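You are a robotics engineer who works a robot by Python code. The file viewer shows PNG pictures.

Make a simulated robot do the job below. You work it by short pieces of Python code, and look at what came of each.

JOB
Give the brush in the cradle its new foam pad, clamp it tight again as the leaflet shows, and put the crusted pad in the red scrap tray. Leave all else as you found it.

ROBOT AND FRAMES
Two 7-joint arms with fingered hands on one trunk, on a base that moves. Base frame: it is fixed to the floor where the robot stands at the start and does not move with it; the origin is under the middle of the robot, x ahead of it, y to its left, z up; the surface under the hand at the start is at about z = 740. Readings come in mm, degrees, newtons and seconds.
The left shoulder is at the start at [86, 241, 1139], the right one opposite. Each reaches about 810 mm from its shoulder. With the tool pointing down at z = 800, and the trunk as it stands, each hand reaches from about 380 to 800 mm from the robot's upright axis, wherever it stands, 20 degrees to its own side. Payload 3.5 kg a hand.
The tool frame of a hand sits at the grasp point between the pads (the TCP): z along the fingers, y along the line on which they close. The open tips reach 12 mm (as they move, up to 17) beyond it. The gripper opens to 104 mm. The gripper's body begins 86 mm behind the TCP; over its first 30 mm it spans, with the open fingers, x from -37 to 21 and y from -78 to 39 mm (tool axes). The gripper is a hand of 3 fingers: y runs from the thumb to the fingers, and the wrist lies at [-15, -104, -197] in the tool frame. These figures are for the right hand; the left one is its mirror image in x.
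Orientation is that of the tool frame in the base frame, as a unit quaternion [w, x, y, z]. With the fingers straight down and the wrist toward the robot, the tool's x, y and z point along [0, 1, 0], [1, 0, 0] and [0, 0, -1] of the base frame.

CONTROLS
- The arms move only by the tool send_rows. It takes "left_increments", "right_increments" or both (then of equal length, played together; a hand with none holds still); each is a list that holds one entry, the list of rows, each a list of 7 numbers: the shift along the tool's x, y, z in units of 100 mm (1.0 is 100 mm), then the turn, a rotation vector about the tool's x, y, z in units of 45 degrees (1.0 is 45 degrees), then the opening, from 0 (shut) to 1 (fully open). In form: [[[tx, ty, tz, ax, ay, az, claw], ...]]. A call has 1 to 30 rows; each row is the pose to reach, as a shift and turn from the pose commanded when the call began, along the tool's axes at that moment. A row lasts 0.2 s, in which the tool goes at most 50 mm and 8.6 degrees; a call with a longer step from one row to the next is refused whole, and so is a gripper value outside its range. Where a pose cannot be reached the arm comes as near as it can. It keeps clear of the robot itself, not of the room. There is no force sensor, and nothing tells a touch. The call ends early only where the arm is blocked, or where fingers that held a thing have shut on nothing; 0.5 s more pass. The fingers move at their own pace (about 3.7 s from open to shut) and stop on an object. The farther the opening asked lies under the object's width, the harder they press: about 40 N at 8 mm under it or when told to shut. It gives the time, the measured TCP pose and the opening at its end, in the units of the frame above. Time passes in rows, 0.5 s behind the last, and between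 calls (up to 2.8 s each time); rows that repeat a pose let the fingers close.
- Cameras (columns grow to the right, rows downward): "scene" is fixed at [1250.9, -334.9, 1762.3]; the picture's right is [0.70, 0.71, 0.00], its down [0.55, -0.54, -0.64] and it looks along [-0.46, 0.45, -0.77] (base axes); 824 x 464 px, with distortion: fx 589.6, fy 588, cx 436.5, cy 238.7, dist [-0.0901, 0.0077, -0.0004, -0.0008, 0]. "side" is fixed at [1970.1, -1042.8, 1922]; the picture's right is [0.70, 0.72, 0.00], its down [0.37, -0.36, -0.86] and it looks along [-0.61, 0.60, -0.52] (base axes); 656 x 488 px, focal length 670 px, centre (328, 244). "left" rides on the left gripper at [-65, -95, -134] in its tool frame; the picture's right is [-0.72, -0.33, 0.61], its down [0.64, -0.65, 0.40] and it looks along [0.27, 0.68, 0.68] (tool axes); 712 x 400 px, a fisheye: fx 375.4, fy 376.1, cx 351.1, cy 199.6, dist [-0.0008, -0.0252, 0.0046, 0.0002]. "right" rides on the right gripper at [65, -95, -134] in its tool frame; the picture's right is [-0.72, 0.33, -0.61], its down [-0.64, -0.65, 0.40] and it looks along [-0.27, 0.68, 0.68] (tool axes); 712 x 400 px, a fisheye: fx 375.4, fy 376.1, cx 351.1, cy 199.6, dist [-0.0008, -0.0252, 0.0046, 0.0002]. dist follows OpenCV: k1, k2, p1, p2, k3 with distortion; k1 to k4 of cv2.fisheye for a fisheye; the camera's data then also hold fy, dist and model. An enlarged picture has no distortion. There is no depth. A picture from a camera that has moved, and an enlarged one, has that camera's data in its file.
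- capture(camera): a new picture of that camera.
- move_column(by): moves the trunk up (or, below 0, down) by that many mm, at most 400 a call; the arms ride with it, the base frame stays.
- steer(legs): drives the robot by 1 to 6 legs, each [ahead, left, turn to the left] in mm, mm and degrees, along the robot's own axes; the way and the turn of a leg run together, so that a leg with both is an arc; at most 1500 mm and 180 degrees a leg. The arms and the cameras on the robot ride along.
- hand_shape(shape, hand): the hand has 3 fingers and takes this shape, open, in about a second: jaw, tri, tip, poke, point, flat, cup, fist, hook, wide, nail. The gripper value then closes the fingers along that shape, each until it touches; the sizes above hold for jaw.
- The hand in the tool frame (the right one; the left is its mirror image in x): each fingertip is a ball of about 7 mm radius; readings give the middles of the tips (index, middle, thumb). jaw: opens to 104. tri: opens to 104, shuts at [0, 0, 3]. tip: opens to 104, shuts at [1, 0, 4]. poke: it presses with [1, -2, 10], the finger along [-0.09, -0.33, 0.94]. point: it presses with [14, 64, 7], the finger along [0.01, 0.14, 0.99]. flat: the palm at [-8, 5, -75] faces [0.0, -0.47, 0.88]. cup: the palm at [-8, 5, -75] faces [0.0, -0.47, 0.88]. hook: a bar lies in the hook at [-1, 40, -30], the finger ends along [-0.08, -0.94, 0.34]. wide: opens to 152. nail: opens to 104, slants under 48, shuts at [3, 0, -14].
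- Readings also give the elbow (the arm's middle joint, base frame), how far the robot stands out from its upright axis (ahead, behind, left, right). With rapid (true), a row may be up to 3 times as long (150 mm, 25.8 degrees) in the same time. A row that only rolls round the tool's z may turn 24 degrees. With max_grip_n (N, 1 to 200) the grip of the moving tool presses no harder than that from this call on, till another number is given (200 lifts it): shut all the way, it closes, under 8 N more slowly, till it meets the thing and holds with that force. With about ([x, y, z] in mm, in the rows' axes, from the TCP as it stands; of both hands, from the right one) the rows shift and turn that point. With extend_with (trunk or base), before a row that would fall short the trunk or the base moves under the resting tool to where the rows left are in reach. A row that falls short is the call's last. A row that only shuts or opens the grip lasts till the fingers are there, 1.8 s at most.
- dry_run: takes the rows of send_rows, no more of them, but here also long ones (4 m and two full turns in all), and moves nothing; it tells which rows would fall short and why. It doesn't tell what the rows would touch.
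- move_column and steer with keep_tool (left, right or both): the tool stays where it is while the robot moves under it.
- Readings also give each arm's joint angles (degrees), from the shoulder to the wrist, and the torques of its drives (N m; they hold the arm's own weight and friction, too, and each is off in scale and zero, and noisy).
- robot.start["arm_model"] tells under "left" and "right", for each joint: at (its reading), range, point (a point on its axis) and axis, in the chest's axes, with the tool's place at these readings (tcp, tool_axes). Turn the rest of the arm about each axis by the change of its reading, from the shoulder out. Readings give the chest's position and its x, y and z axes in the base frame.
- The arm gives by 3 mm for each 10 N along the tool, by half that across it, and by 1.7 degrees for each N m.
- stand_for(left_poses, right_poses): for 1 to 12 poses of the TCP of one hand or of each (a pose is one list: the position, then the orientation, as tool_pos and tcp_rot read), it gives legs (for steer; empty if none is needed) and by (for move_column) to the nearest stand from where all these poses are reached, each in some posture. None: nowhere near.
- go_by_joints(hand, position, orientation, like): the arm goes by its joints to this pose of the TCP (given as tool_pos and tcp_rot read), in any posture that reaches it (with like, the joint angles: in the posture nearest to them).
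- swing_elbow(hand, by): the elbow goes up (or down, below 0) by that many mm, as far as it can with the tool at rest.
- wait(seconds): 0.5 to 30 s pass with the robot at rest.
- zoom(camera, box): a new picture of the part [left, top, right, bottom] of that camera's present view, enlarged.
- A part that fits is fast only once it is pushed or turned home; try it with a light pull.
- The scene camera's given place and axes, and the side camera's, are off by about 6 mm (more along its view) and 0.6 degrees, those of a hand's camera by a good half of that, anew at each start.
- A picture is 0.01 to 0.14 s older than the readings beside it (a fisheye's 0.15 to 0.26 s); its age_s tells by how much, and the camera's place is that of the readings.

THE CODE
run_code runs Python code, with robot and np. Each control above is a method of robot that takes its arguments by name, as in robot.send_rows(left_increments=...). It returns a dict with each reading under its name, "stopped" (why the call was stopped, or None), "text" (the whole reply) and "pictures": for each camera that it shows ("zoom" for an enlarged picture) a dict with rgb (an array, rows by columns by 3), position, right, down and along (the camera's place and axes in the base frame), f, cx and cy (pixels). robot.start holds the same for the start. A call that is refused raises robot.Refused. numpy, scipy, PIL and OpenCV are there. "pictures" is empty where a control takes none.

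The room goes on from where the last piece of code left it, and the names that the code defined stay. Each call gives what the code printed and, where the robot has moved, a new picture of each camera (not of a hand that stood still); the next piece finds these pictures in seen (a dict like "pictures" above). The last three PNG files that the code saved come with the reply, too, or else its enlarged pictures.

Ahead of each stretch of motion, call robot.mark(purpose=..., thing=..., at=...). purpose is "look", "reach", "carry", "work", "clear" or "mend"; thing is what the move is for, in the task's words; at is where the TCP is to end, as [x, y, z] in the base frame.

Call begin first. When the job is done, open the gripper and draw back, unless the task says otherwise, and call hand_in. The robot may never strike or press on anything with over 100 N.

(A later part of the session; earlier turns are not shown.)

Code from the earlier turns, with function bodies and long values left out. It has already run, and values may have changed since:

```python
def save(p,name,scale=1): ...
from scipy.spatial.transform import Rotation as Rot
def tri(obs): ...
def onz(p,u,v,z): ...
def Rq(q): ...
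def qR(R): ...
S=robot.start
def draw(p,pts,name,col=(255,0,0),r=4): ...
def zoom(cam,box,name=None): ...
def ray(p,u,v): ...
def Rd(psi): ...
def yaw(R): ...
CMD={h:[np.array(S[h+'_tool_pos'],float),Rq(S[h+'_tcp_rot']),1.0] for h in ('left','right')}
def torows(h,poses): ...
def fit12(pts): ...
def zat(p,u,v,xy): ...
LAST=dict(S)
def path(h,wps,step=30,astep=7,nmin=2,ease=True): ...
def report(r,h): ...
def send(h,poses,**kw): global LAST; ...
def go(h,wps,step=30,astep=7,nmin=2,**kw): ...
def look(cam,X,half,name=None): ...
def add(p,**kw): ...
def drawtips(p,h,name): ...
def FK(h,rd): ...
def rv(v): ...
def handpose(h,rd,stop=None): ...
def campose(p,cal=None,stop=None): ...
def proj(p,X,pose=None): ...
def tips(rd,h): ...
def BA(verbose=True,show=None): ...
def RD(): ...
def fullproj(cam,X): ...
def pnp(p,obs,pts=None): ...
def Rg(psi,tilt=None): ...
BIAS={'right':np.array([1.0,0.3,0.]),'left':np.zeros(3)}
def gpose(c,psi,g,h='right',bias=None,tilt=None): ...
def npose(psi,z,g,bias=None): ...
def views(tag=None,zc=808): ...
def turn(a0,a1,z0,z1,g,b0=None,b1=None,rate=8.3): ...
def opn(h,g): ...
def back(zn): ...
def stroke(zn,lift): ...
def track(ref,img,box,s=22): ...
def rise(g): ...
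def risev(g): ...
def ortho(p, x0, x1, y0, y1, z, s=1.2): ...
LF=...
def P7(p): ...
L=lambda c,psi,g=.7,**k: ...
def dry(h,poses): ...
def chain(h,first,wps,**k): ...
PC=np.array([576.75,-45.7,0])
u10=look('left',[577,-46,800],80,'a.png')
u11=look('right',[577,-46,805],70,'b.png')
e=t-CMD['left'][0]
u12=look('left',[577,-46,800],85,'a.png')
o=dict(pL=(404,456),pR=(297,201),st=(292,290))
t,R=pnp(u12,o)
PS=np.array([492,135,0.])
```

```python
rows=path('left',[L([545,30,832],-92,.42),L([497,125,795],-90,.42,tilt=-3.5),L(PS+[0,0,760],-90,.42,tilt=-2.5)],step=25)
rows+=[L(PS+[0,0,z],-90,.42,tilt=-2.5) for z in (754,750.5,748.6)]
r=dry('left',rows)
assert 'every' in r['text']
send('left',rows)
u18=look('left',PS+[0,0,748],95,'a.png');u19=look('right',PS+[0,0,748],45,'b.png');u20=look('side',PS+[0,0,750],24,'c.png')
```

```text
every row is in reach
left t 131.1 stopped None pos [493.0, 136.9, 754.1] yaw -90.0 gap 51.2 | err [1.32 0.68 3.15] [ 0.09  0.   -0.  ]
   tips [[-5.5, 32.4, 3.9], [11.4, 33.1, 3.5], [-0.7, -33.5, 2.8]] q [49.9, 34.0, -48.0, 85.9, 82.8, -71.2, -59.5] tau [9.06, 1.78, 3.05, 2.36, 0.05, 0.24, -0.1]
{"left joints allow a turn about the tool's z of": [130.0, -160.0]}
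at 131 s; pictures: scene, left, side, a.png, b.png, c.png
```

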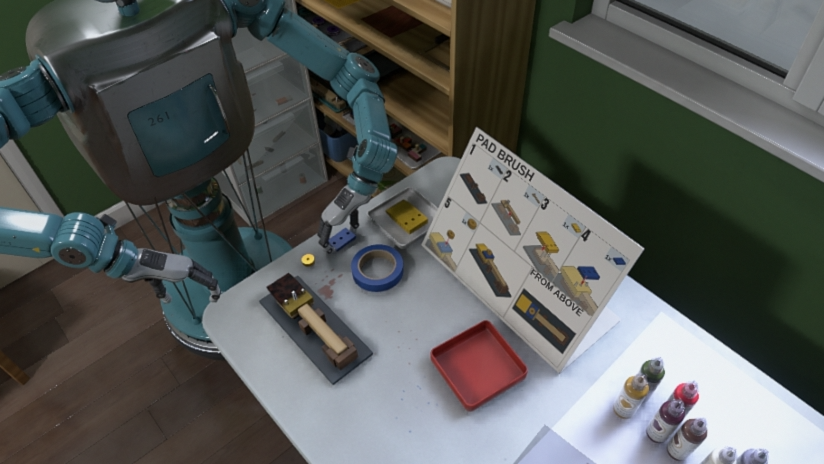

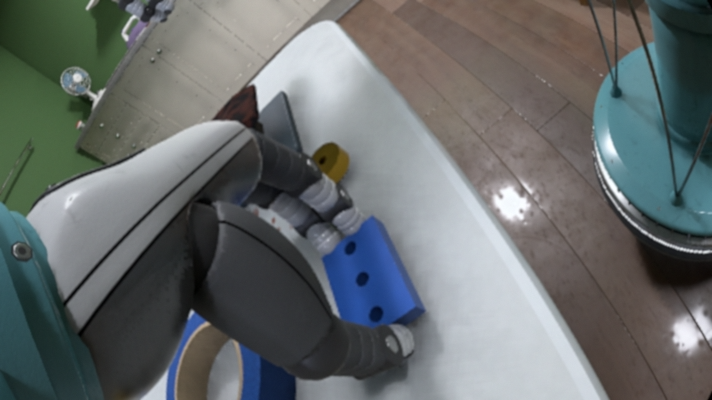

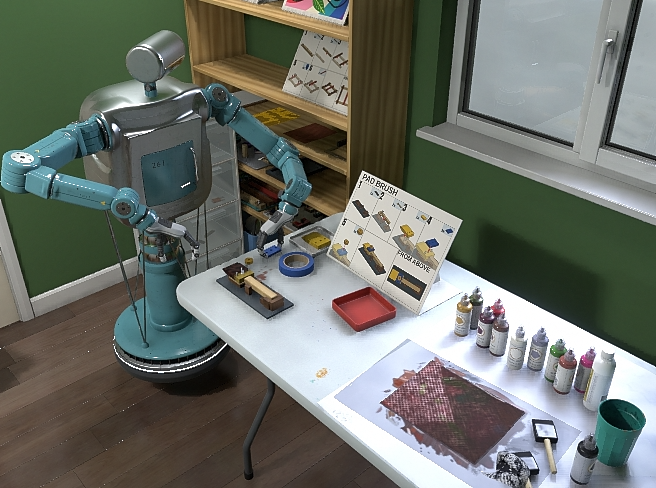

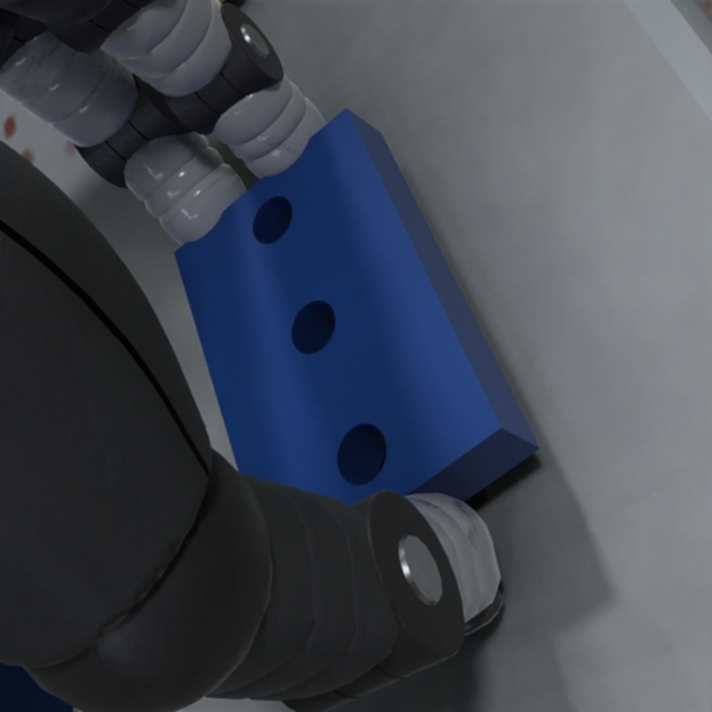

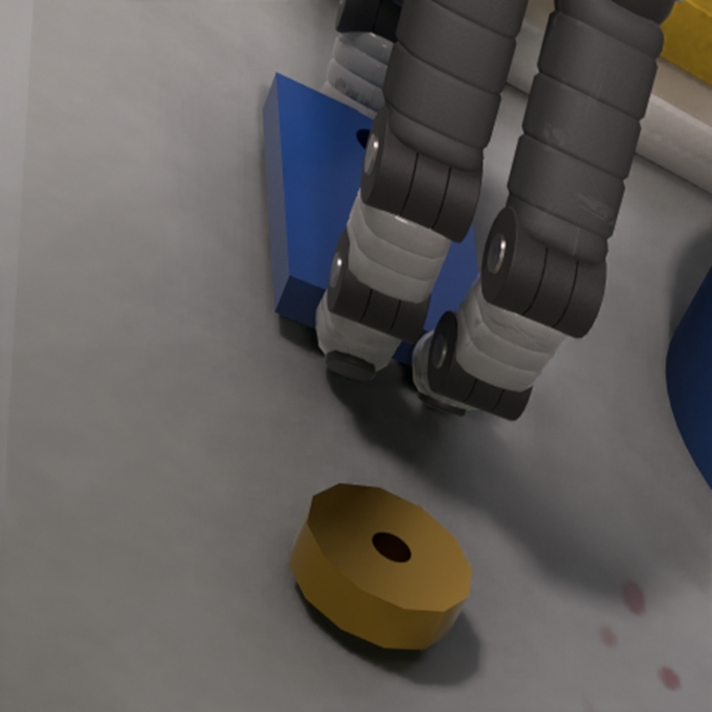

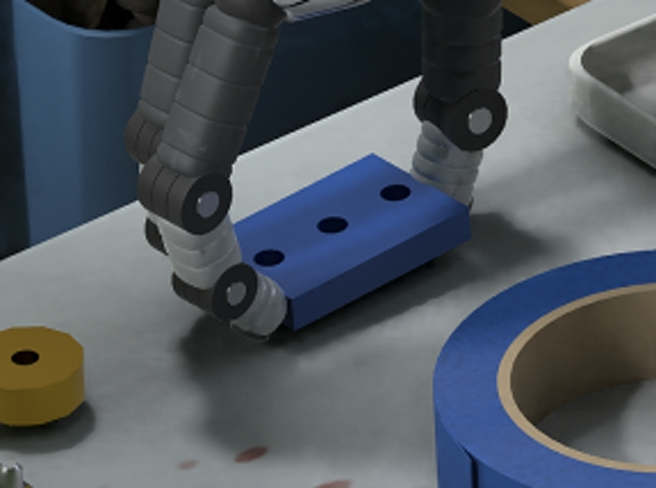

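```python
for o in ([(u18,272,220),(u20,268,258)],[(u18,313,326),(u20,332,225)],[(u18,362,454),(u20,395,192)],[(u18,347,108),(u19,290,276)],[(u18,500,427),(u19,277,72),(u20,373,153)]): print(tri(o))
robot.mark(purpose='clear',thing='blue clamp plate',at=[492,135,790])
send('left',[L(PS+[0,0,z],-90,g,tilt=-2.5) for z,g in ((750.3,.5),(750.3,.66),(757,.68),(772,.70),(788,.72))])
u21=look('left',PS+[0,0,748],80,'a.png');u22=look('right',[550,-46,790],75,'b.png');u23=look('scene',[550,-46,790],45,'c.png')
u24=look('scene',PS+[0,0,748],30);u25=look('right',PS+[0,0,748],40);u26=look('side',PS+[0,0,750],24)
```

```text
(array([492.96, 116.5 , 754.36]), array([0.66, 0.66]))
(array([492.84, 136.53, 755.12]), array([0.52, 0.52]))
(array([492.7 , 156.67, 755.89]), array([0.53, 0.53]))
(array([474.5 , 108.43, 752.64]), array([1.23, 1.23]))
(array([474.24, 164.49, 755.03]), array([1.32, 1.45, 0.54]))
left t 133.4 stopped None pos [492.0, 138.0, 789.9] yaw -90.0 gap 75.2 | err [ 0.32  1.78 -0.45] [-0.02 -0.   -0.  ]
   tips [[-6.9, 44.1, 3.7], [10.6, 43.8, 3.4], [1.0, -46.8, 3.3]] q [52.3, 35.7, -46.6, 90.4, 84.0, -74.5, -55.0] tau [11.53, 1.55, 5.07, 3.25, 0.62, 0.33, -0.09]
{"left joints allow a turn about the tool's z of": [130.0, -150.0]}
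at 133 s; pictures: scene, left, side, a.png, b.png, c.png
```

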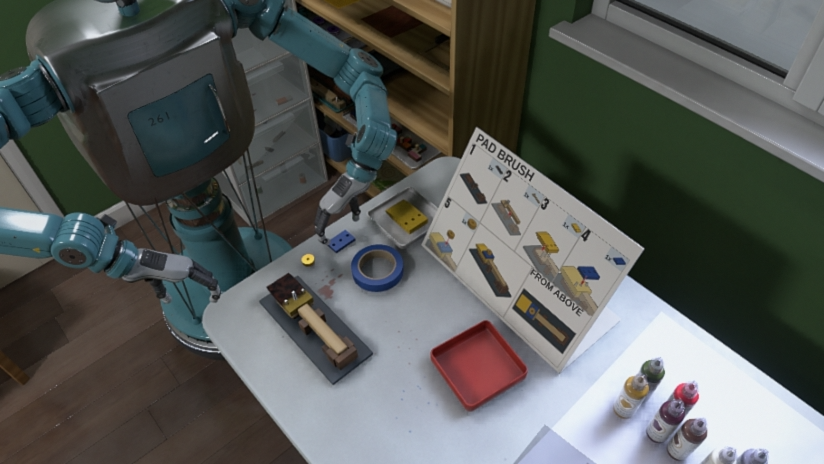

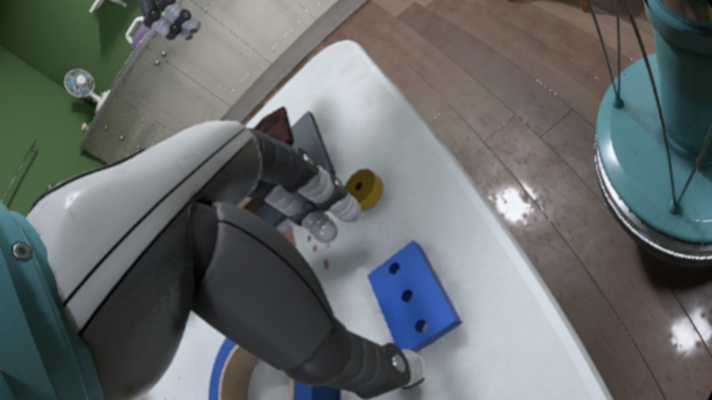

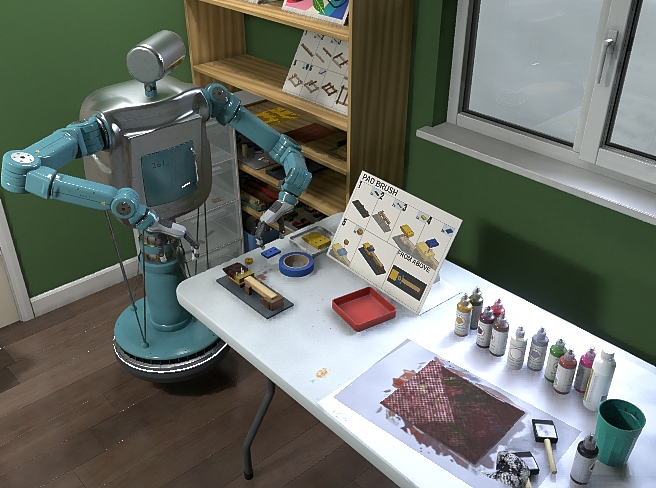

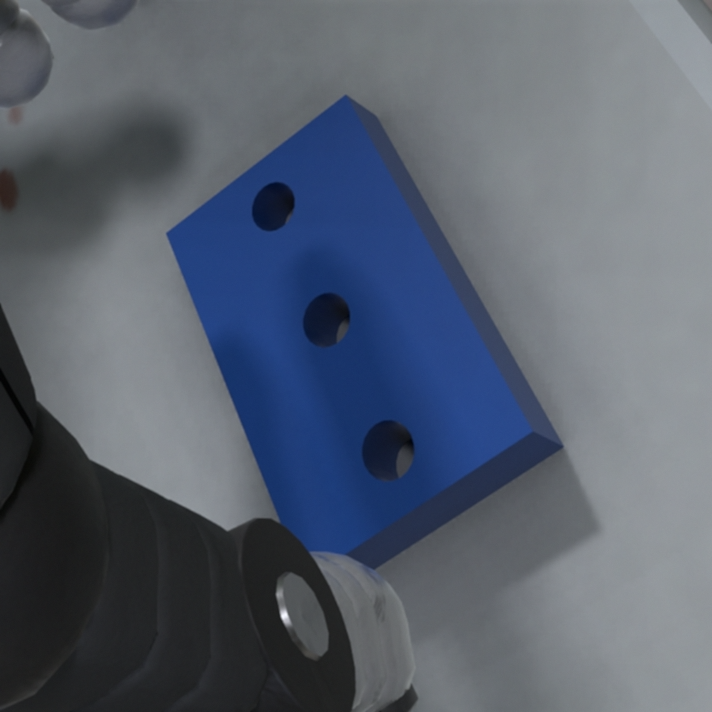

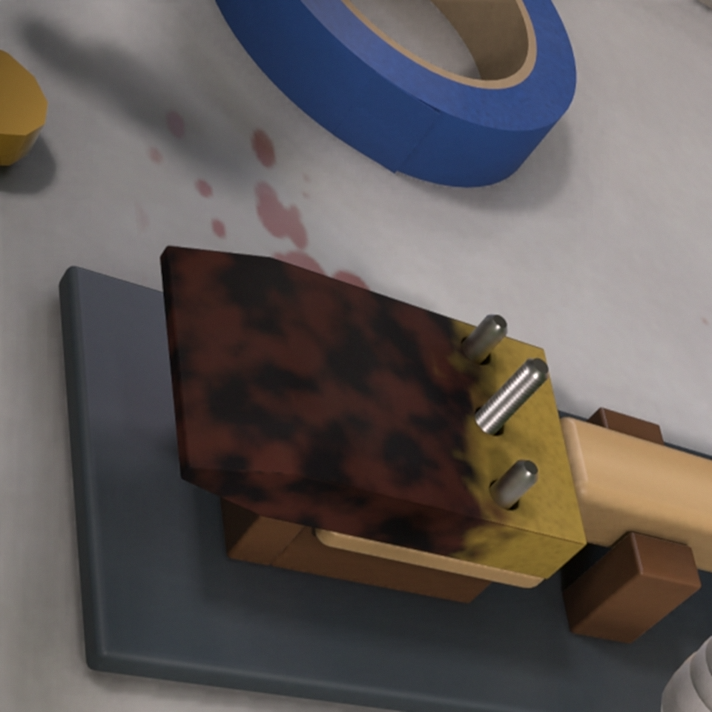

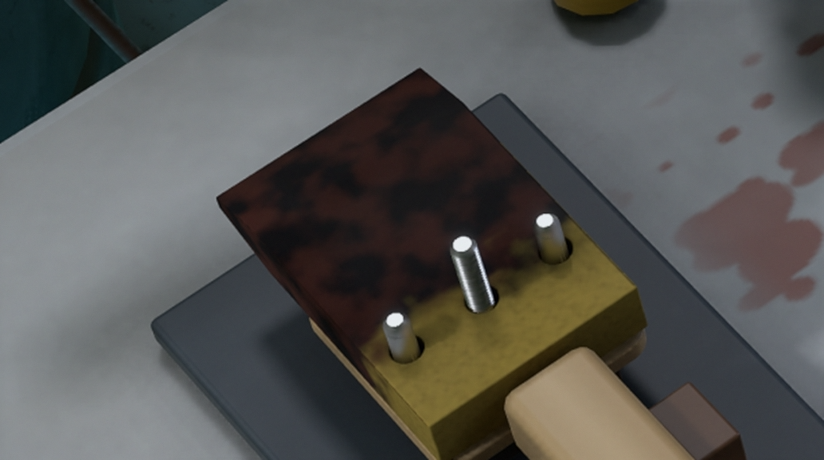

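```python
oa=tri([(u23,637,289),(u22,543,348)]);oc=tri([(u23,430,427),(u22,586,543)]);ob=tri([(u23,419,68),(u22,167,246)]);od=tri([(u23,217,198),(u22,187,467)])
print(oa,oc,ob,od,zat(u22,543,580,oc[0][:2]))
print([tri(o) for o in ([(u23,544,220),(u22,499,322)],[(u23,462,243),(u22,541,366)],[(u23,394,319),(u22,530,468)])])
ax=(oa[0]+oc[0]-ob[0]-od[0])[:2];ax/=np.linalg.norm(ax);print(np.degrees(np.arctan2(ax[1],ax[0])))
OG=np.append((oa[0]+oc[0])[:2]/2-ax*33,0);OPSI=90+np.degrees(np.arctan2(ax[1],ax[0]));print(OG,OPSI)
a=np.radians(-3.7);NG=np.array([569.3-15*np.cos(a),287.6-15*np.sin(a),0])
BIAS['right']=np.array([1.5,.6,0])
robot.mark(purpose='reach',thing='crusted pad (right hand), new foam pad (left hand)',at=[float(OG[0]),float(OG[1]),786])
rr=path('right',[gpose([550,-75,860],82,.72,tilt=-2.5),gpose(OG+[0,0,815],OPSI,.68,tilt=-2)],step=25)
ll=path('left',[L([515,200,812],-92,.72,tilt=-2),L(NG+[-3,-10,808],-93.7,.70,tilt=-2),L(NG+[0,0,785],-93.7,.68,tilt=-2)],step=25)
r=robot.dry_run(left_increments=[torows('left',ll)]);print(r['text']);assert 'every' in r['text']
send(None,{'right':rr,'left':ll})
x1=look('right',[565,-46,790],95,'a.png');x2=look('left',[550,288,760],100,'b.png');x3=look('scene',[590,350,900],110,'c.png')
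```

```text
(array([599.24, -20.2 , 788.71]), array([0.13, 0.13])) (array([596.67, -75.61, 788.91]), array([0.47, 0.47])) (array([508.75, -16.14, 782.5 ]), array([0.5, 0.5])) (array([506.19, -71.21, 782.18]), array([0.49, 0.49])) [596.8  -75.76 771.72]
[(array([577.09, -27.38, 799.98]), array([0.58, 0.58])), (array([576.4 , -47.29, 810.26]), array([0.65, 0.65])), (array([575.36, -67.34, 800.19]), array([0.65, 0.65]))]
-2.6741346245335307
[564.99 -46.36   0.  ] 87.32586537546646
every row is in reach
left fingertips at the last pose, as now bent (base frame): [[544.0, 247.0, 784.0], [562.0, 246.0, 784.0], [557.0, 335.0, 782.0]]
right t 135.9 stopped None pos [564.7, -47.5, 821.0] yaw 87.5 gap 71.4 | err [-0.47 -1.21  3.42] [-0.16  0.16  0.16]
   tips [[5.6, 42.1, 3.4], [-11.4, 43.2, 3.6], [0.5, -42.8, 3.8]] q [91.7, 23.4, -100.0, 68.8, 120.6, -48.4, -57.6] tau [13.97, 0.9, 5.48, -0.48, 0.65, 0.29, 0.07]
left t 135.9 stopped None pos [553.6, 290.8, 786.5] yaw -93.3 gap 70.9 | err [-0.45  0.95 -0.86] [0.06 0.17 0.37]
   tips [[-6.7, 42.5, 3.7], [11.0, 42.3, 4.2], [-0.2, -43.5, 2.8]] q [62.3, 37.1, -42.4, 55.8, 92.5, -88.2, -88.0] tau [12.88, 4.15, 4.35, 3.46, 0.64, 0.07, 0.01]
{"left joints allow a turn about the tool's z of": [30.0, -170.0], "right joints allow a turn about the tool's z of": [20.0, -40.0]}
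at 136 s; pictures: scene, right, left, side, a.png, b.png, c.png
```

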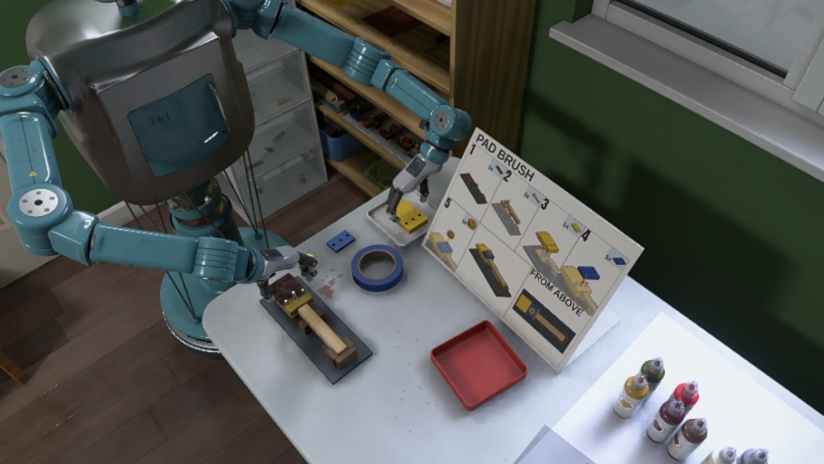

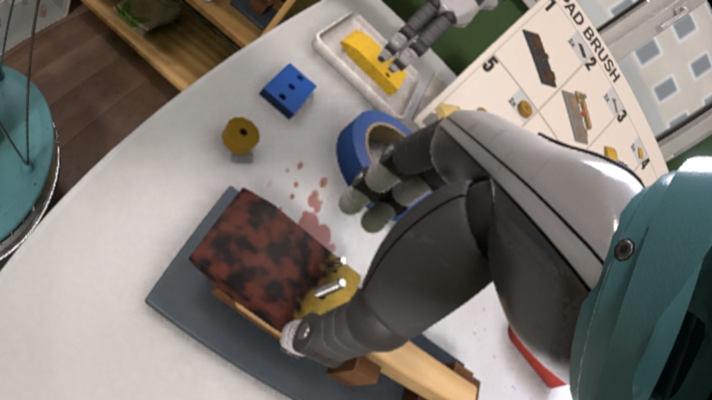

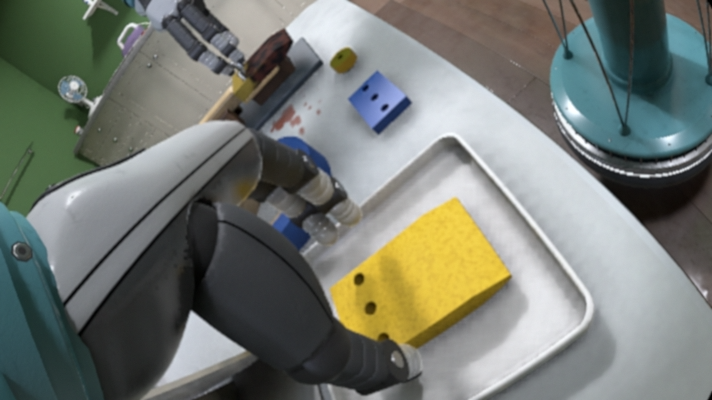

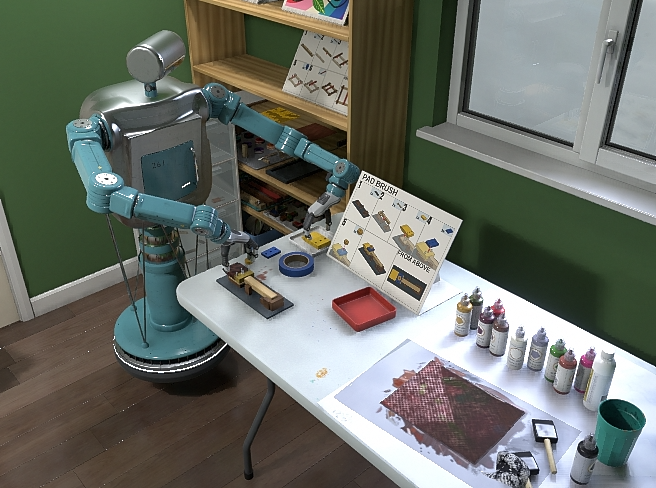

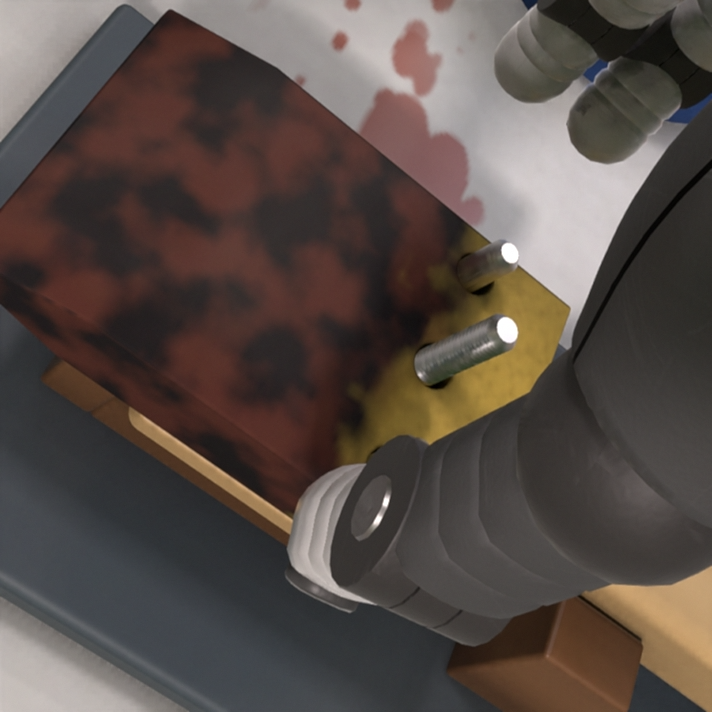

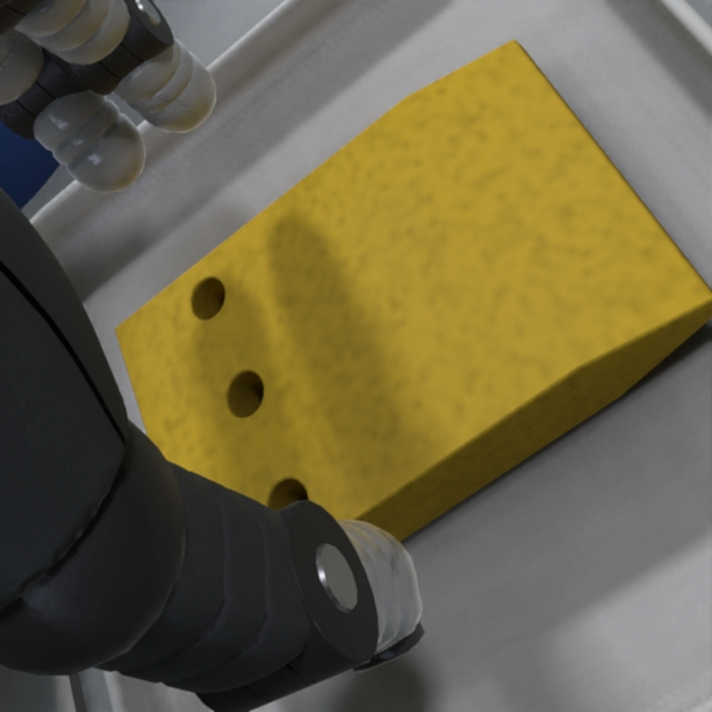

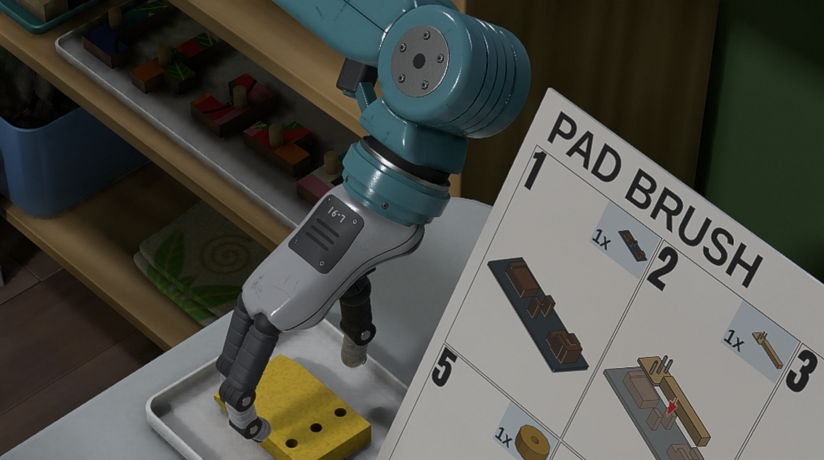

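```python
o=dict(pL=(510,252),st=(507,329),spot2=(352,2));tR,RR=pnp(x1,dict(pL=(510,252),st=(507,329)));add(x1,pL=(510,252),st=(507,329))
o=dict(h1=(208,298),h2=(245,393),c3=(515,40));tL,RL=pnp(x2,o);add(x2,c1=(115,329),**o)
print(FK('right',LAST)[0],FK('left',LAST)[0])
x4=look('side',[590,380,930],55,'a.png')
print(proj(x3,LF['tl'][0]),proj(x4,LF['tl'][0]))
x5=look('left',[500,80,750],65,'b.png');x6=look('right',[495,90,750],60,'c.png')
```

```text
stop corr [-0.5   0.36  0.04  0.03 -0.   -0.01] rms 0.06162358520134563 true [564.2  -47.14 821.04] yaw 87.46628466885618 vs cmd [-0.97 -0.85  3.45]
stop corr [-0.55 -0.61  0.57  0.   -0.22 -0.3 ] rms 0.19581315022723403 true [553.05 290.19 787.07] yaw -93.6296855836648 vs cmd [-0.99  0.34 -0.29]
[564.66 -48.67 820.47] [554.17 290.48 787.39]
[549.85  86.34] [431.21 134.27]
at 136 s; pictures: a.png, b.png, c.png
```

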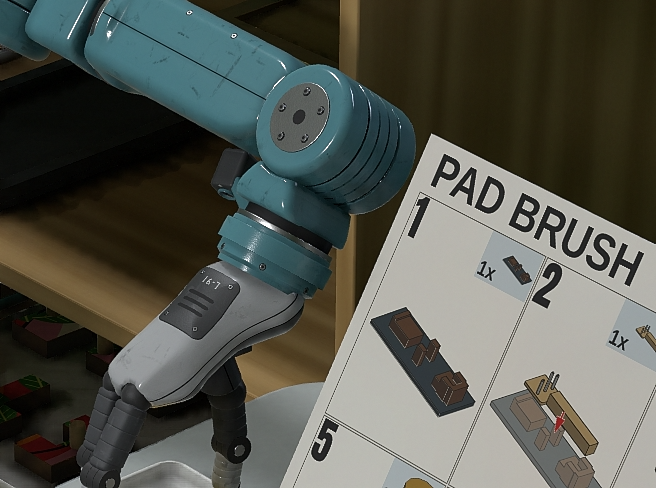

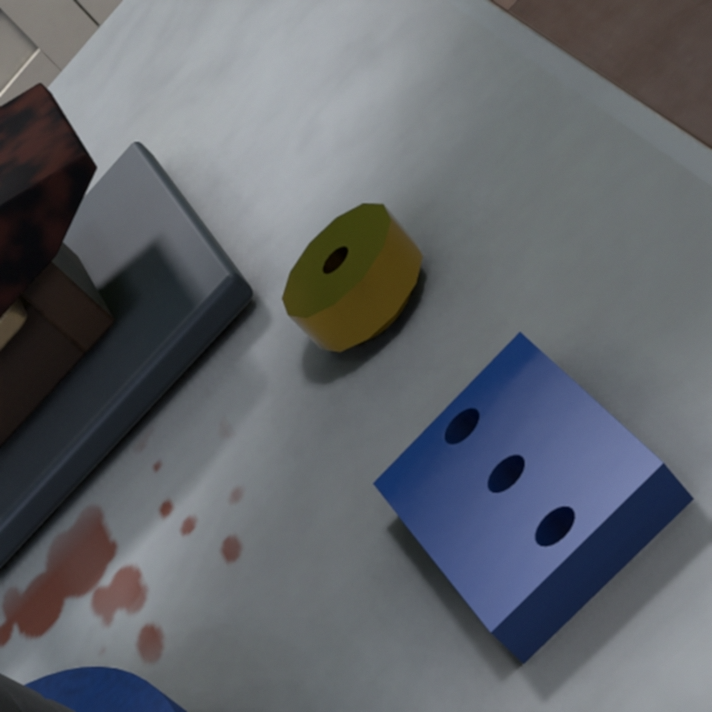

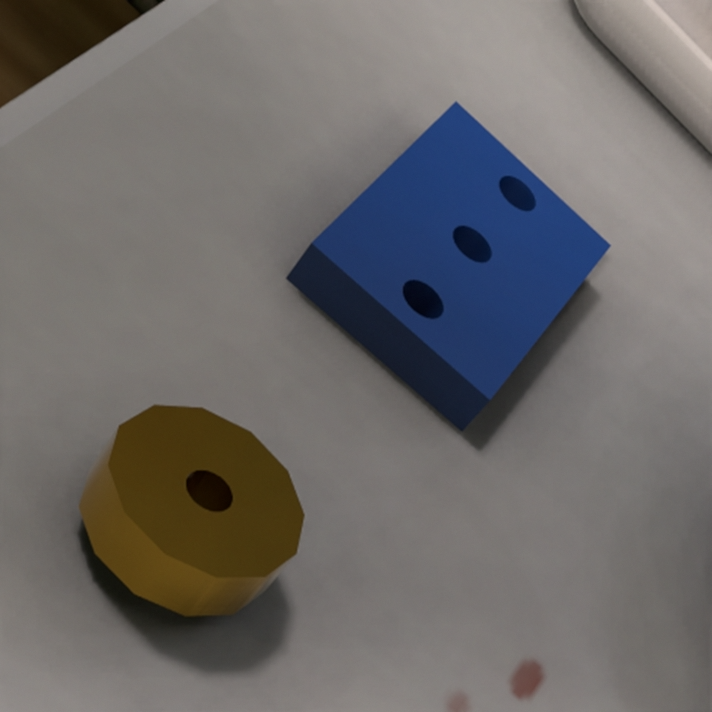

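```python
print('hub',tri([(x3,419,61),(x4,299,116)]))
def joints(h,rd):
    m=S['arm_model'][h];q=np.array(rd[h+'_joint angles'])-m['at'];R=np.eye(3);t=np.zeros(3);C=np.array(rd['chest axes']).T;out=[]
    for i in range(7):
        a=np.array(m['axis'][i]);pt=np.array(m['point'][i]);out.append(np.r_[rd['chest position']+C@(R@pt+t),C@R@a])
        Ri=Rot.from_rotvec(a/np.linalg.norm(a)*np.radians(q[i])).as_matrix();t=t+R@(pt-Ri@pt);R=R@Ri
    return np.array(out)
print(joints('left',LAST))
add(x5,nutT=(335,260),t1=(462,426),t2=(506,473),t3=(554,526),ta=(520,332),tb=(374,483),tc=(492,630),td=(665,463),spot1=(188,525),spot2=(166,508),spot3=(231,548))
add(x6,nutT=(209,490),t1=(423,298),t2=(472,244),t3=(517,193),ta=(312,243),tb=(489,399),tc=(611,245),td=(456,101),spot3=(527,678))
add(u21,t1=(273,206),t2=(326,319),t3=(388,450),ta=(347,94),tb=(166,233),td=(533,431))
P=BA(show=['t1','t2','t3','ta','tb','tc','td','pL','pR','st','nutT','spot1','h1','h2','h3','c1','c2','c3'])
for h in ('left','right'): t,R=handpose(h,LAST);print(h,t,yaw(R),t-CMD[h][0])
```

```text
hub (array([ 579.1 ,  366.8 , 1008.74]), array([0.28, 0.28]))
[[  86.26  173.2  1139.52    0.     -1.      0.  ]
 [  86.26  240.2  1139.52    0.62    0.      0.78]
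 [ 142.96  294.75 1094.82   -0.63   -0.6     0.49]
 [ 297.51  406.65  999.97   -0.07   -0.59   -0.81]
 [ 388.37  420.22  982.28   -0.99    0.11    0.01]
 [ 576.65  400.24  981.03   -0.08   -0.77    0.63]
 [ 574.42  365.77  938.23    0.04    0.63    0.78]]
scene [ 5.09 -8.48 -2.7   0.28  0.73  0.53] [2.65 2.69 1.97 0.12 0.12 0.1 ]
side [-1.14  1.8  -4.07 -0.06 -0.   -0.12] [3.64 3.73 4.33 0.1  0.1  0.13]
right [ 3.09  2.01 -7.54 -0.02 -0.05 -0.1 ] [0.55 0.58 0.61 0.12 0.12 0.1 ]
left [-0.35 -4.15  2.16 -0.05 -0.46 -0.13] [0.68 0.59 0.64 0.13 0.14 0.12]
('left', 0.0) [ 0.12 -0.02  0.01 -0.01  0.07  0.07]
('left', 121.6) [-0.26  1.69  0.12 -0.01  0.02  0.41]
('left', 124.2) [-1.24 -0.2  -0.25 -0.03  0.01 -0.01]
('left', 126.2) [ 0.73  0.78 -0.14  0.06 -0.   -0.09]
('left', 133.4) [ 0.67 -0.92 -0.06 -0.02 -0.    0.04]
('left', 135.9) [ 0.25 -0.39  0.03 -0.12 -0.07 -0.14]
('right', 0.0) [-0.6  -0.53  0.29  0.09  0.1  -0.01]
('right', 2.1) [-0.21  0.01  0.28 -0.09  0.05  0.14]
('right', 3.8) [ 0.21 -1.34 -0.12  0.04 -0.01  0.08]
('right', 5.1) [-0.04  0.47 -0.22 -0.05  0.   -0.05]
('right', 121.6) [ 0.14  0.28 -0.18  0.08  0.01 -0.12]
('right', 135.9) [-0.    0.31  0.1   0.01 -0.05 -0.02]
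h1 [568.24 268.03 760.28] [0.47 0.52 0.58] sc0.49 le0.28 ri0.02 le0.12
h2 [569.52 288.04 760.16] [0.49 0.54 0.6 ] sc0.25 le0.27 ri0.19 le0.03
h3 [570.77 307.86 760.36] [0.52 0.56 0.62] sc0.11 le0.12 ri0.04
c1 [588.51 258.87 759.93] [0.57 0.59 0.75] sc1.21 le0.58 ri0.66 le0.28
c2 [591.89 314.16 760.1 ] [0.54 0.58 0.63] sc0.38 le0.31 ri0.07
c3 [498.11 264.96 753.11] [0.46 0.51 0.59] sc0.25 le0.38 ri0.19 le0.15
spot1 [545.45  50.25 741.56] [0.33 0.37 0.5 ] sc0.02 si0.36 ri0.23 si0.03 le0.09 sc0.15 ri0.13 le0.08
pL [577.98 -26.7  800.58] [0.31 0.35 0.47] le0.14 ri0.09 sc0.14 si0.24 le0.15 le0.15 ri0.03
pR [575.9  -66.68 800.54] [0.33 0.36 0.48] le0.11 ri0.10 sc0.06 si0.24 le0.07 le0.19
st [576.99 -46.77 810.55] [0.32 0.35 0.46] le0.11 ri0.01 sc0.29 si0.20 le0.05 le0.11 ri0.05
nutT [487.31  45.73 754.64] [0.33 0.38 0.5 ] si0.13 le0.05 sc0.14 ri0.04 le0.05 ri0.04
t1 [491.91 114.23 749.48] [0.36 0.46 0.51] le0.05 ri0.04 le0.02
t2 [492.16 134.16 749.41] [0.37 0.48 0.52] le0.05 ri0.03 le0.05
t3 [492.39 154.28 749.38] [0.39 0.49 0.54] le0.16 ri0.13 le0.08
ta [473.89 106.41 749.22] [0.37 0.47 0.52] le0.06 ri0.16 le0.24
tb [509.76 106.   749.46] [0.35 0.45 0.51] le0.05 ri0.08 le0.13
tc [510.28 161.95 749.52] [0.39 0.51 0.54] le0.15 ri0.15
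td [474.45 162.61 749.15] [0.4  0.51 0.55] le0.09 ri0.03 le0.07
['scr0 1.7', 'scr1 1.0', 'scr2 1.2', 'scl0 1.0', 'scl1 0.2', 'scl2 0.6', 'sir0 2.5', 'sir1 0.9', 'sir2 1.4', 'sil2 1.3', 'sil0 0.6', 'sil1 0.6', 'rir0 0.7', 'rir1 1.6', 'lel0 0.5', 'lel1 0.5', 'rir2 4.3', 'scr2 0.7', 'scr2 2.3', 'sir2 2.1', 'rir0 0.7', 'rir1 0.5', 'rir2 3.4', 'lel0 0.4', 'lel1 1.1', 'scl2 1.1', 'scl1 1.0']
left [553.85 290.41 786.53] -93.46643681261752 [-0.2   0.56 -0.83]
right [564.7  -47.19 821.1 ] 87.45576627770875 [-0.47 -0.9   3.52]
at 136 s; pictures: none, as the robot has not moved
```

```python
BIAS['right']=np.array([.6,.9,-1.5]);BIAS['left']=np.array([.3,-.3,0])
NG=np.array([569.5-15*np.cos(a),288.0-15*np.sin(a),0])
rr=[gpose(OG+[0,0,z],OPSI,g,tilt=-2) for z,g in ((811,.68),(802,.67),(793,.66),(786,.65),(783,.64),(783,.63),(783,.42))]
ll=[L(NG+[0,0,z],-93.7,g,tilt=-2) for z,g in ((781,.68),(772,.67),(763,.66),(757,.65),(753.5,.64),(753.5,.63),(753.5,.42))]
send(None,{'right':rr,'left':ll},max_grip_n=10)
x7=look('right',[565,-46,790],95,'a.png');x8=look('left',[550,288,760],110,'b.png');x9=look('side',[577,-47,800],24,'c.png')
```

```text
right t 138.7 stopped None pos [562.7, -47.1, 784.8] yaw 87.2 gap 50.2 | err [-1.57 -1.11  0.72] [-0.17  0.05 -0.07]
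   tips [[5.3, 32.0, 4.2], [-11.1, 32.1, 4.5], [-0.4, -35.4, 2.9]] q [87.9, 21.7, -100.8, 65.2, 121.2, -46.1, -61.3] tau [14.05, 0.64, 4.76, -0.41, 0.57, 0.19, 0.06]
left t 138.7 stopped None pos [553.1, 289.6, 756.2] yaw -93.4 gap 50.8 | err [-0.47  0.26  0.12] [0.29 0.27 0.25]
   tips [[-5.8, 32.5, 4.7], [11.3, 33.5, 4.6], [-0.5, -33.0, 3.3]] q [60.9, 34.9, -42.8, 51.2, 91.4, -85.9, -92.0] tau [11.11, 3.67, 3.26, 2.84, 0.39, 0.09, -0.07]
{"left joints allow a turn about the tool's z of": [20.0, -180.0], "right joints allow a turn about the tool's z of": [20.0, -30.0]}
at 139 s; pictures: scene, right, left, side, a.png, b.png, c.png
```

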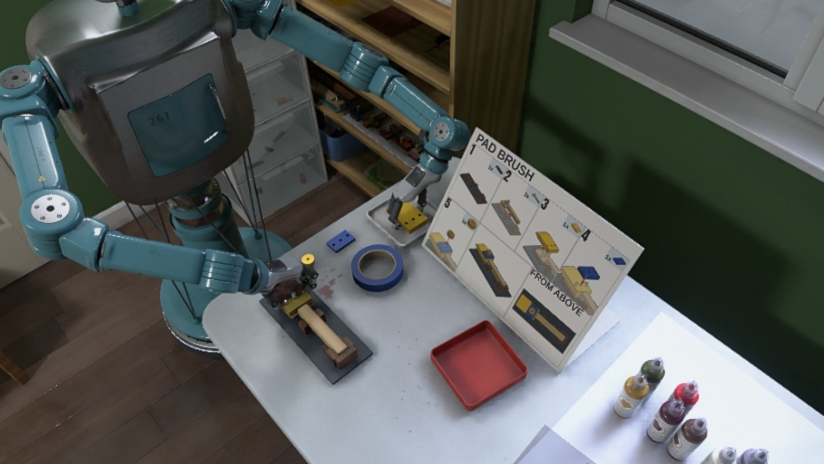

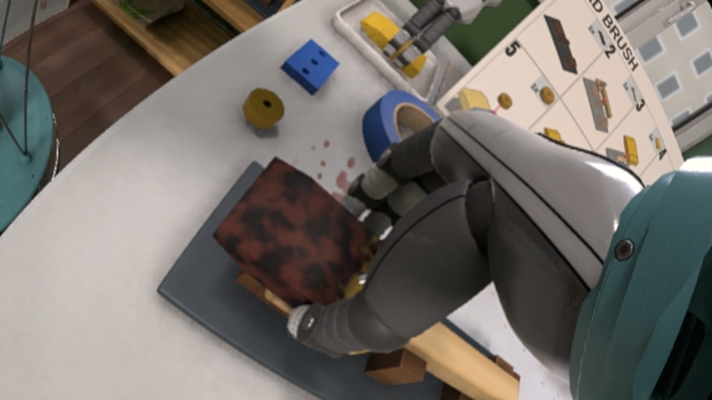

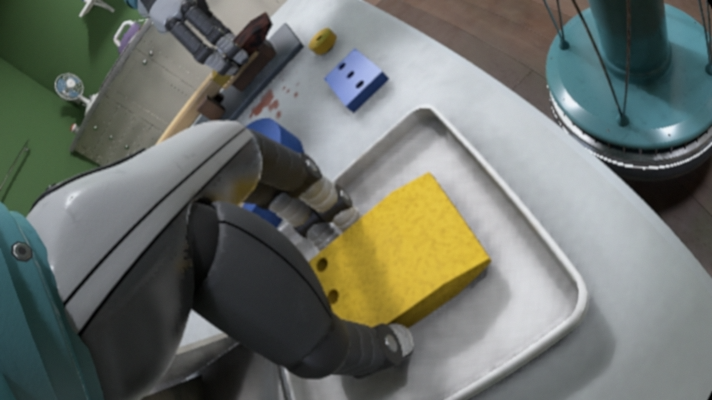

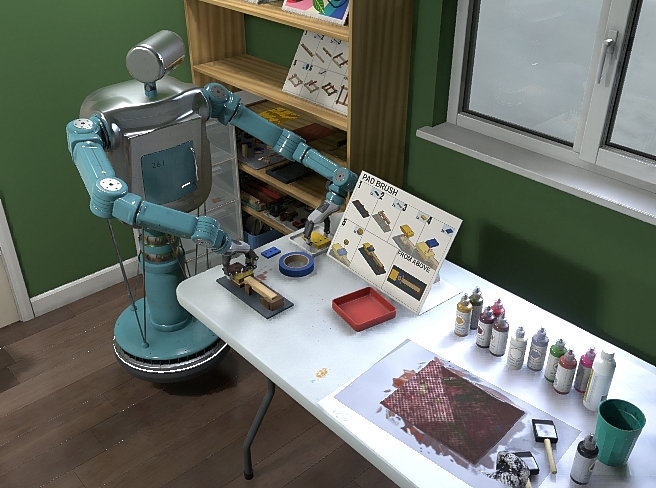

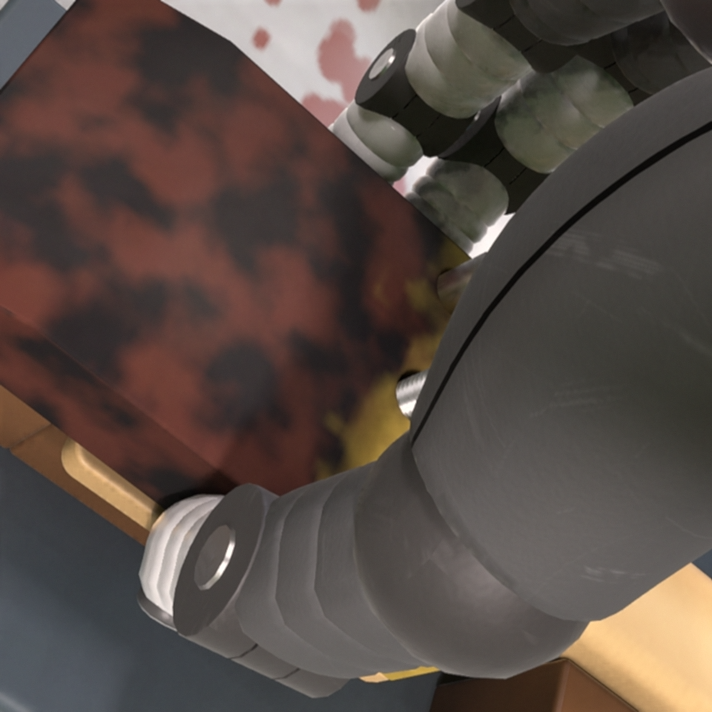

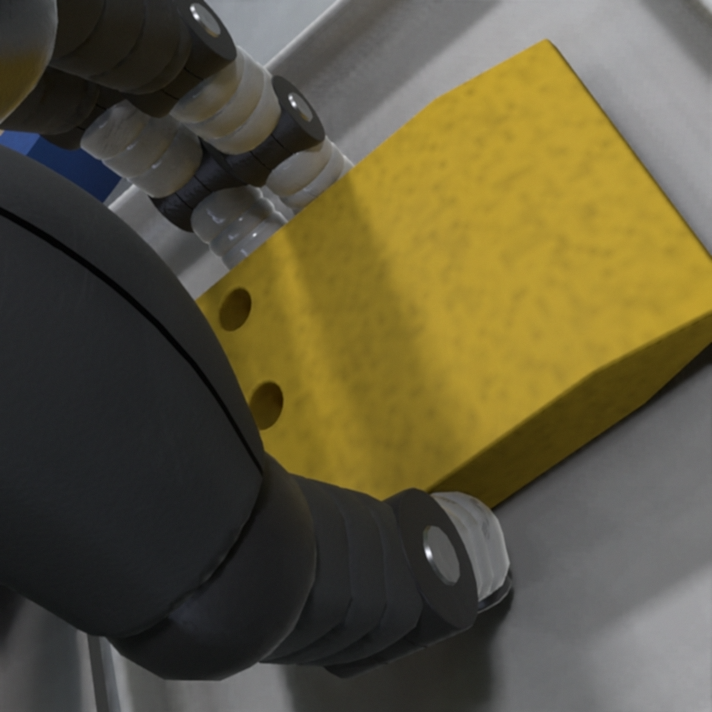

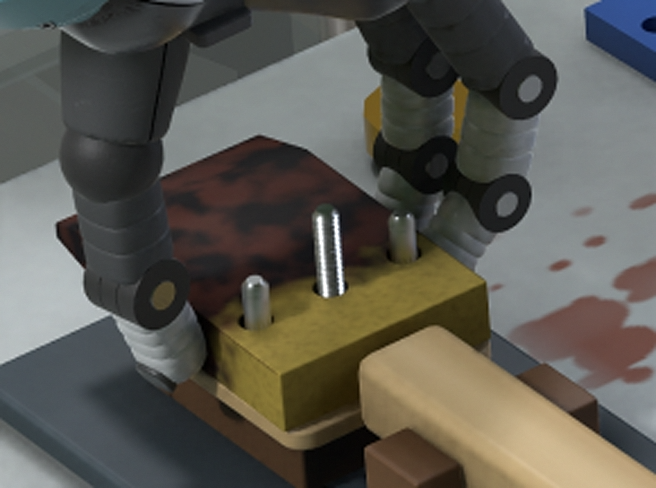

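```python
robot.mark(purpose='carry',thing='crusted pad, off the pins',at=[565,-46,838])
send('right',[gpose(OG+[0,0,z],OPSI,.42,tilt=-2) for z in (785,788,792,797,802)])
x10=look('side',[577,-47,800],24,'a.png');x11=look('scene',[577,-47,800],36,'b.png')
print(track(x9,x10,(355,320,470,420)))
```

```text
right t 140.0 stopped None pos [563.3, -46.8, 803.7] yaw 87.2 gap 50.1 | err [-0.97 -0.81  0.62] [-0.17  0.05 -0.07]
   tips [[6.1, 31.0, 3.8], [-11.1, 32.1, 4.5], [-0.4, -35.4, 2.9]] q [90.0, 22.7, -100.5, 67.6, 120.6, -47.1, -58.9] tau [14.15, 0.86, 5.03, -0.25, 0.55, 0.09, 0.05]
{"right joints allow a turn about the tool's z of": [20.0, -40.0]}
(array([-1.26,  1.35], dtype=float32), 0.8927966356277466)
at 140 s; pictures: scene, right, side, a.png, b.png
```

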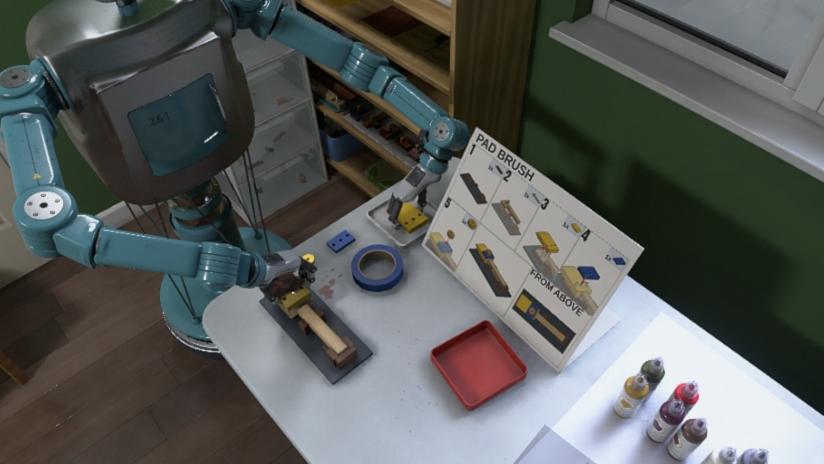

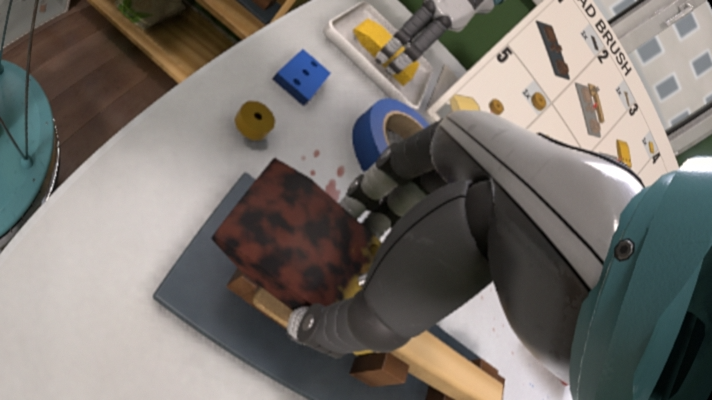

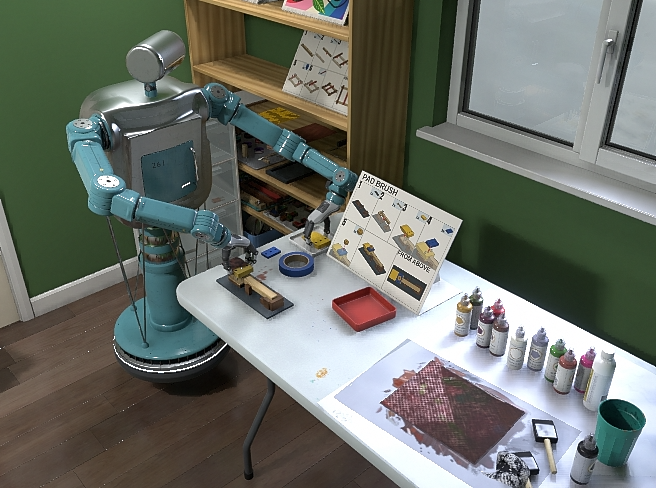

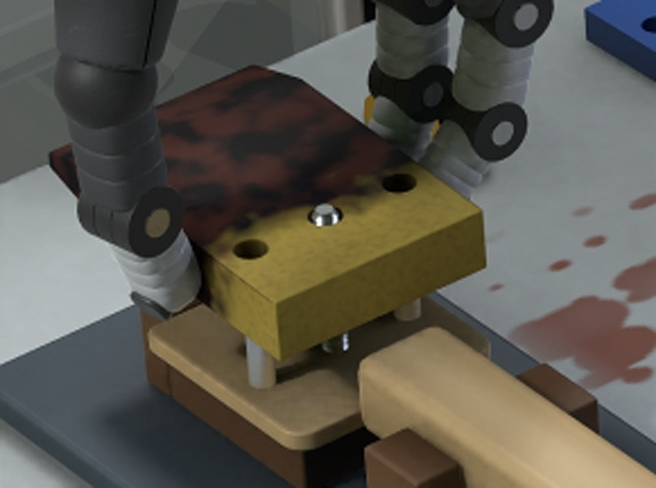

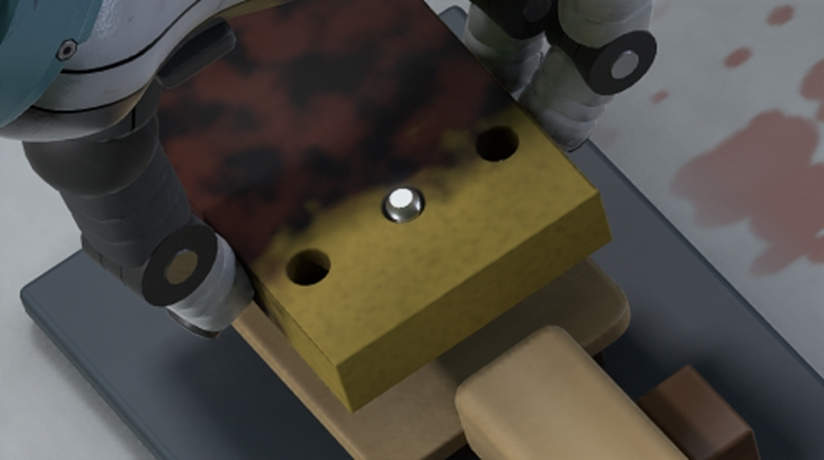

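```python
rr=chain('right',[gpose(OG+[0,0,z],OPSI,.42,tilt=-2) for z in (806,812,818,824,832)],[gpose([556,-80,858],84,.42,tilt=-2),gpose([490,-320,860],55,.42,tilt=-2)],step=32)
ll=chain('left',[L(NG+[0,0,z],-93.7,.42,tilt=-2) for z in (753.5,753.5,753.5,753.5,756,763,775)],[L([545,265,815],-93.7,.42,tilt=-2),L([550,110,845],-93.3,.42,tilt=-2)],step=25)
r=robot.dry_run(right_increments=[torows('right',rr)]);assert 'every' in r['text'],r['text']
robot.mark(purpose='carry',thing='crusted pad aside (right hand), new foam pad toward the brush (left hand)',at=[490,-320,862])
send(None,{'right':rr,'left':ll})
y1=look('scene',[577,-47,790],30,'a.png');y2=look('right',[577,-47,790],35,'b.png');y3=look('side',[577,-47,790],20,'c.png')
```

```text
right t 143.8 stopped None pos [487.4, -318.4, 861.5] yaw 55.1 gap 50.1 | err [-1.8   0.44  0.42] [0.22 0.2  0.09]
   tips [[5.9, 32.0, 4.3], [-11.1, 32.1, 4.5], [0.6, -34.7, 2.2]] q [104.1, 75.1, -110.0, 104.0, 112.0, -40.5, -40.1] tau [8.29, -0.51, 5.59, -0.43, 0.4, 0.29, 0.07]
left t 143.8 stopped None pos [549.9, 109.0, 847.2] yaw -93.4 gap 50.3 | err [ 0.86 -1.36 -0.38] [ 0.28  0.16 -0.14]
   tips [[-5.8, 32.5, 4.7], [11.3, 33.5, 4.6], [-0.5, -33.0, 3.3]] q [66.1, 25.4, -47.8, 74.7, 85.9, -82.8, -58.4] tau [13.67, 0.81, 5.1, 3.49, 0.61, 0.38, -0.04]
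{"left joints allow a turn about the tool's z of": [60.0, -130.0], "right joints allow a turn about the tool's z of": [170.0, -150.0]}
at 144 s; pictures: scene, right, left, side, a.png, b.png, c.png
```

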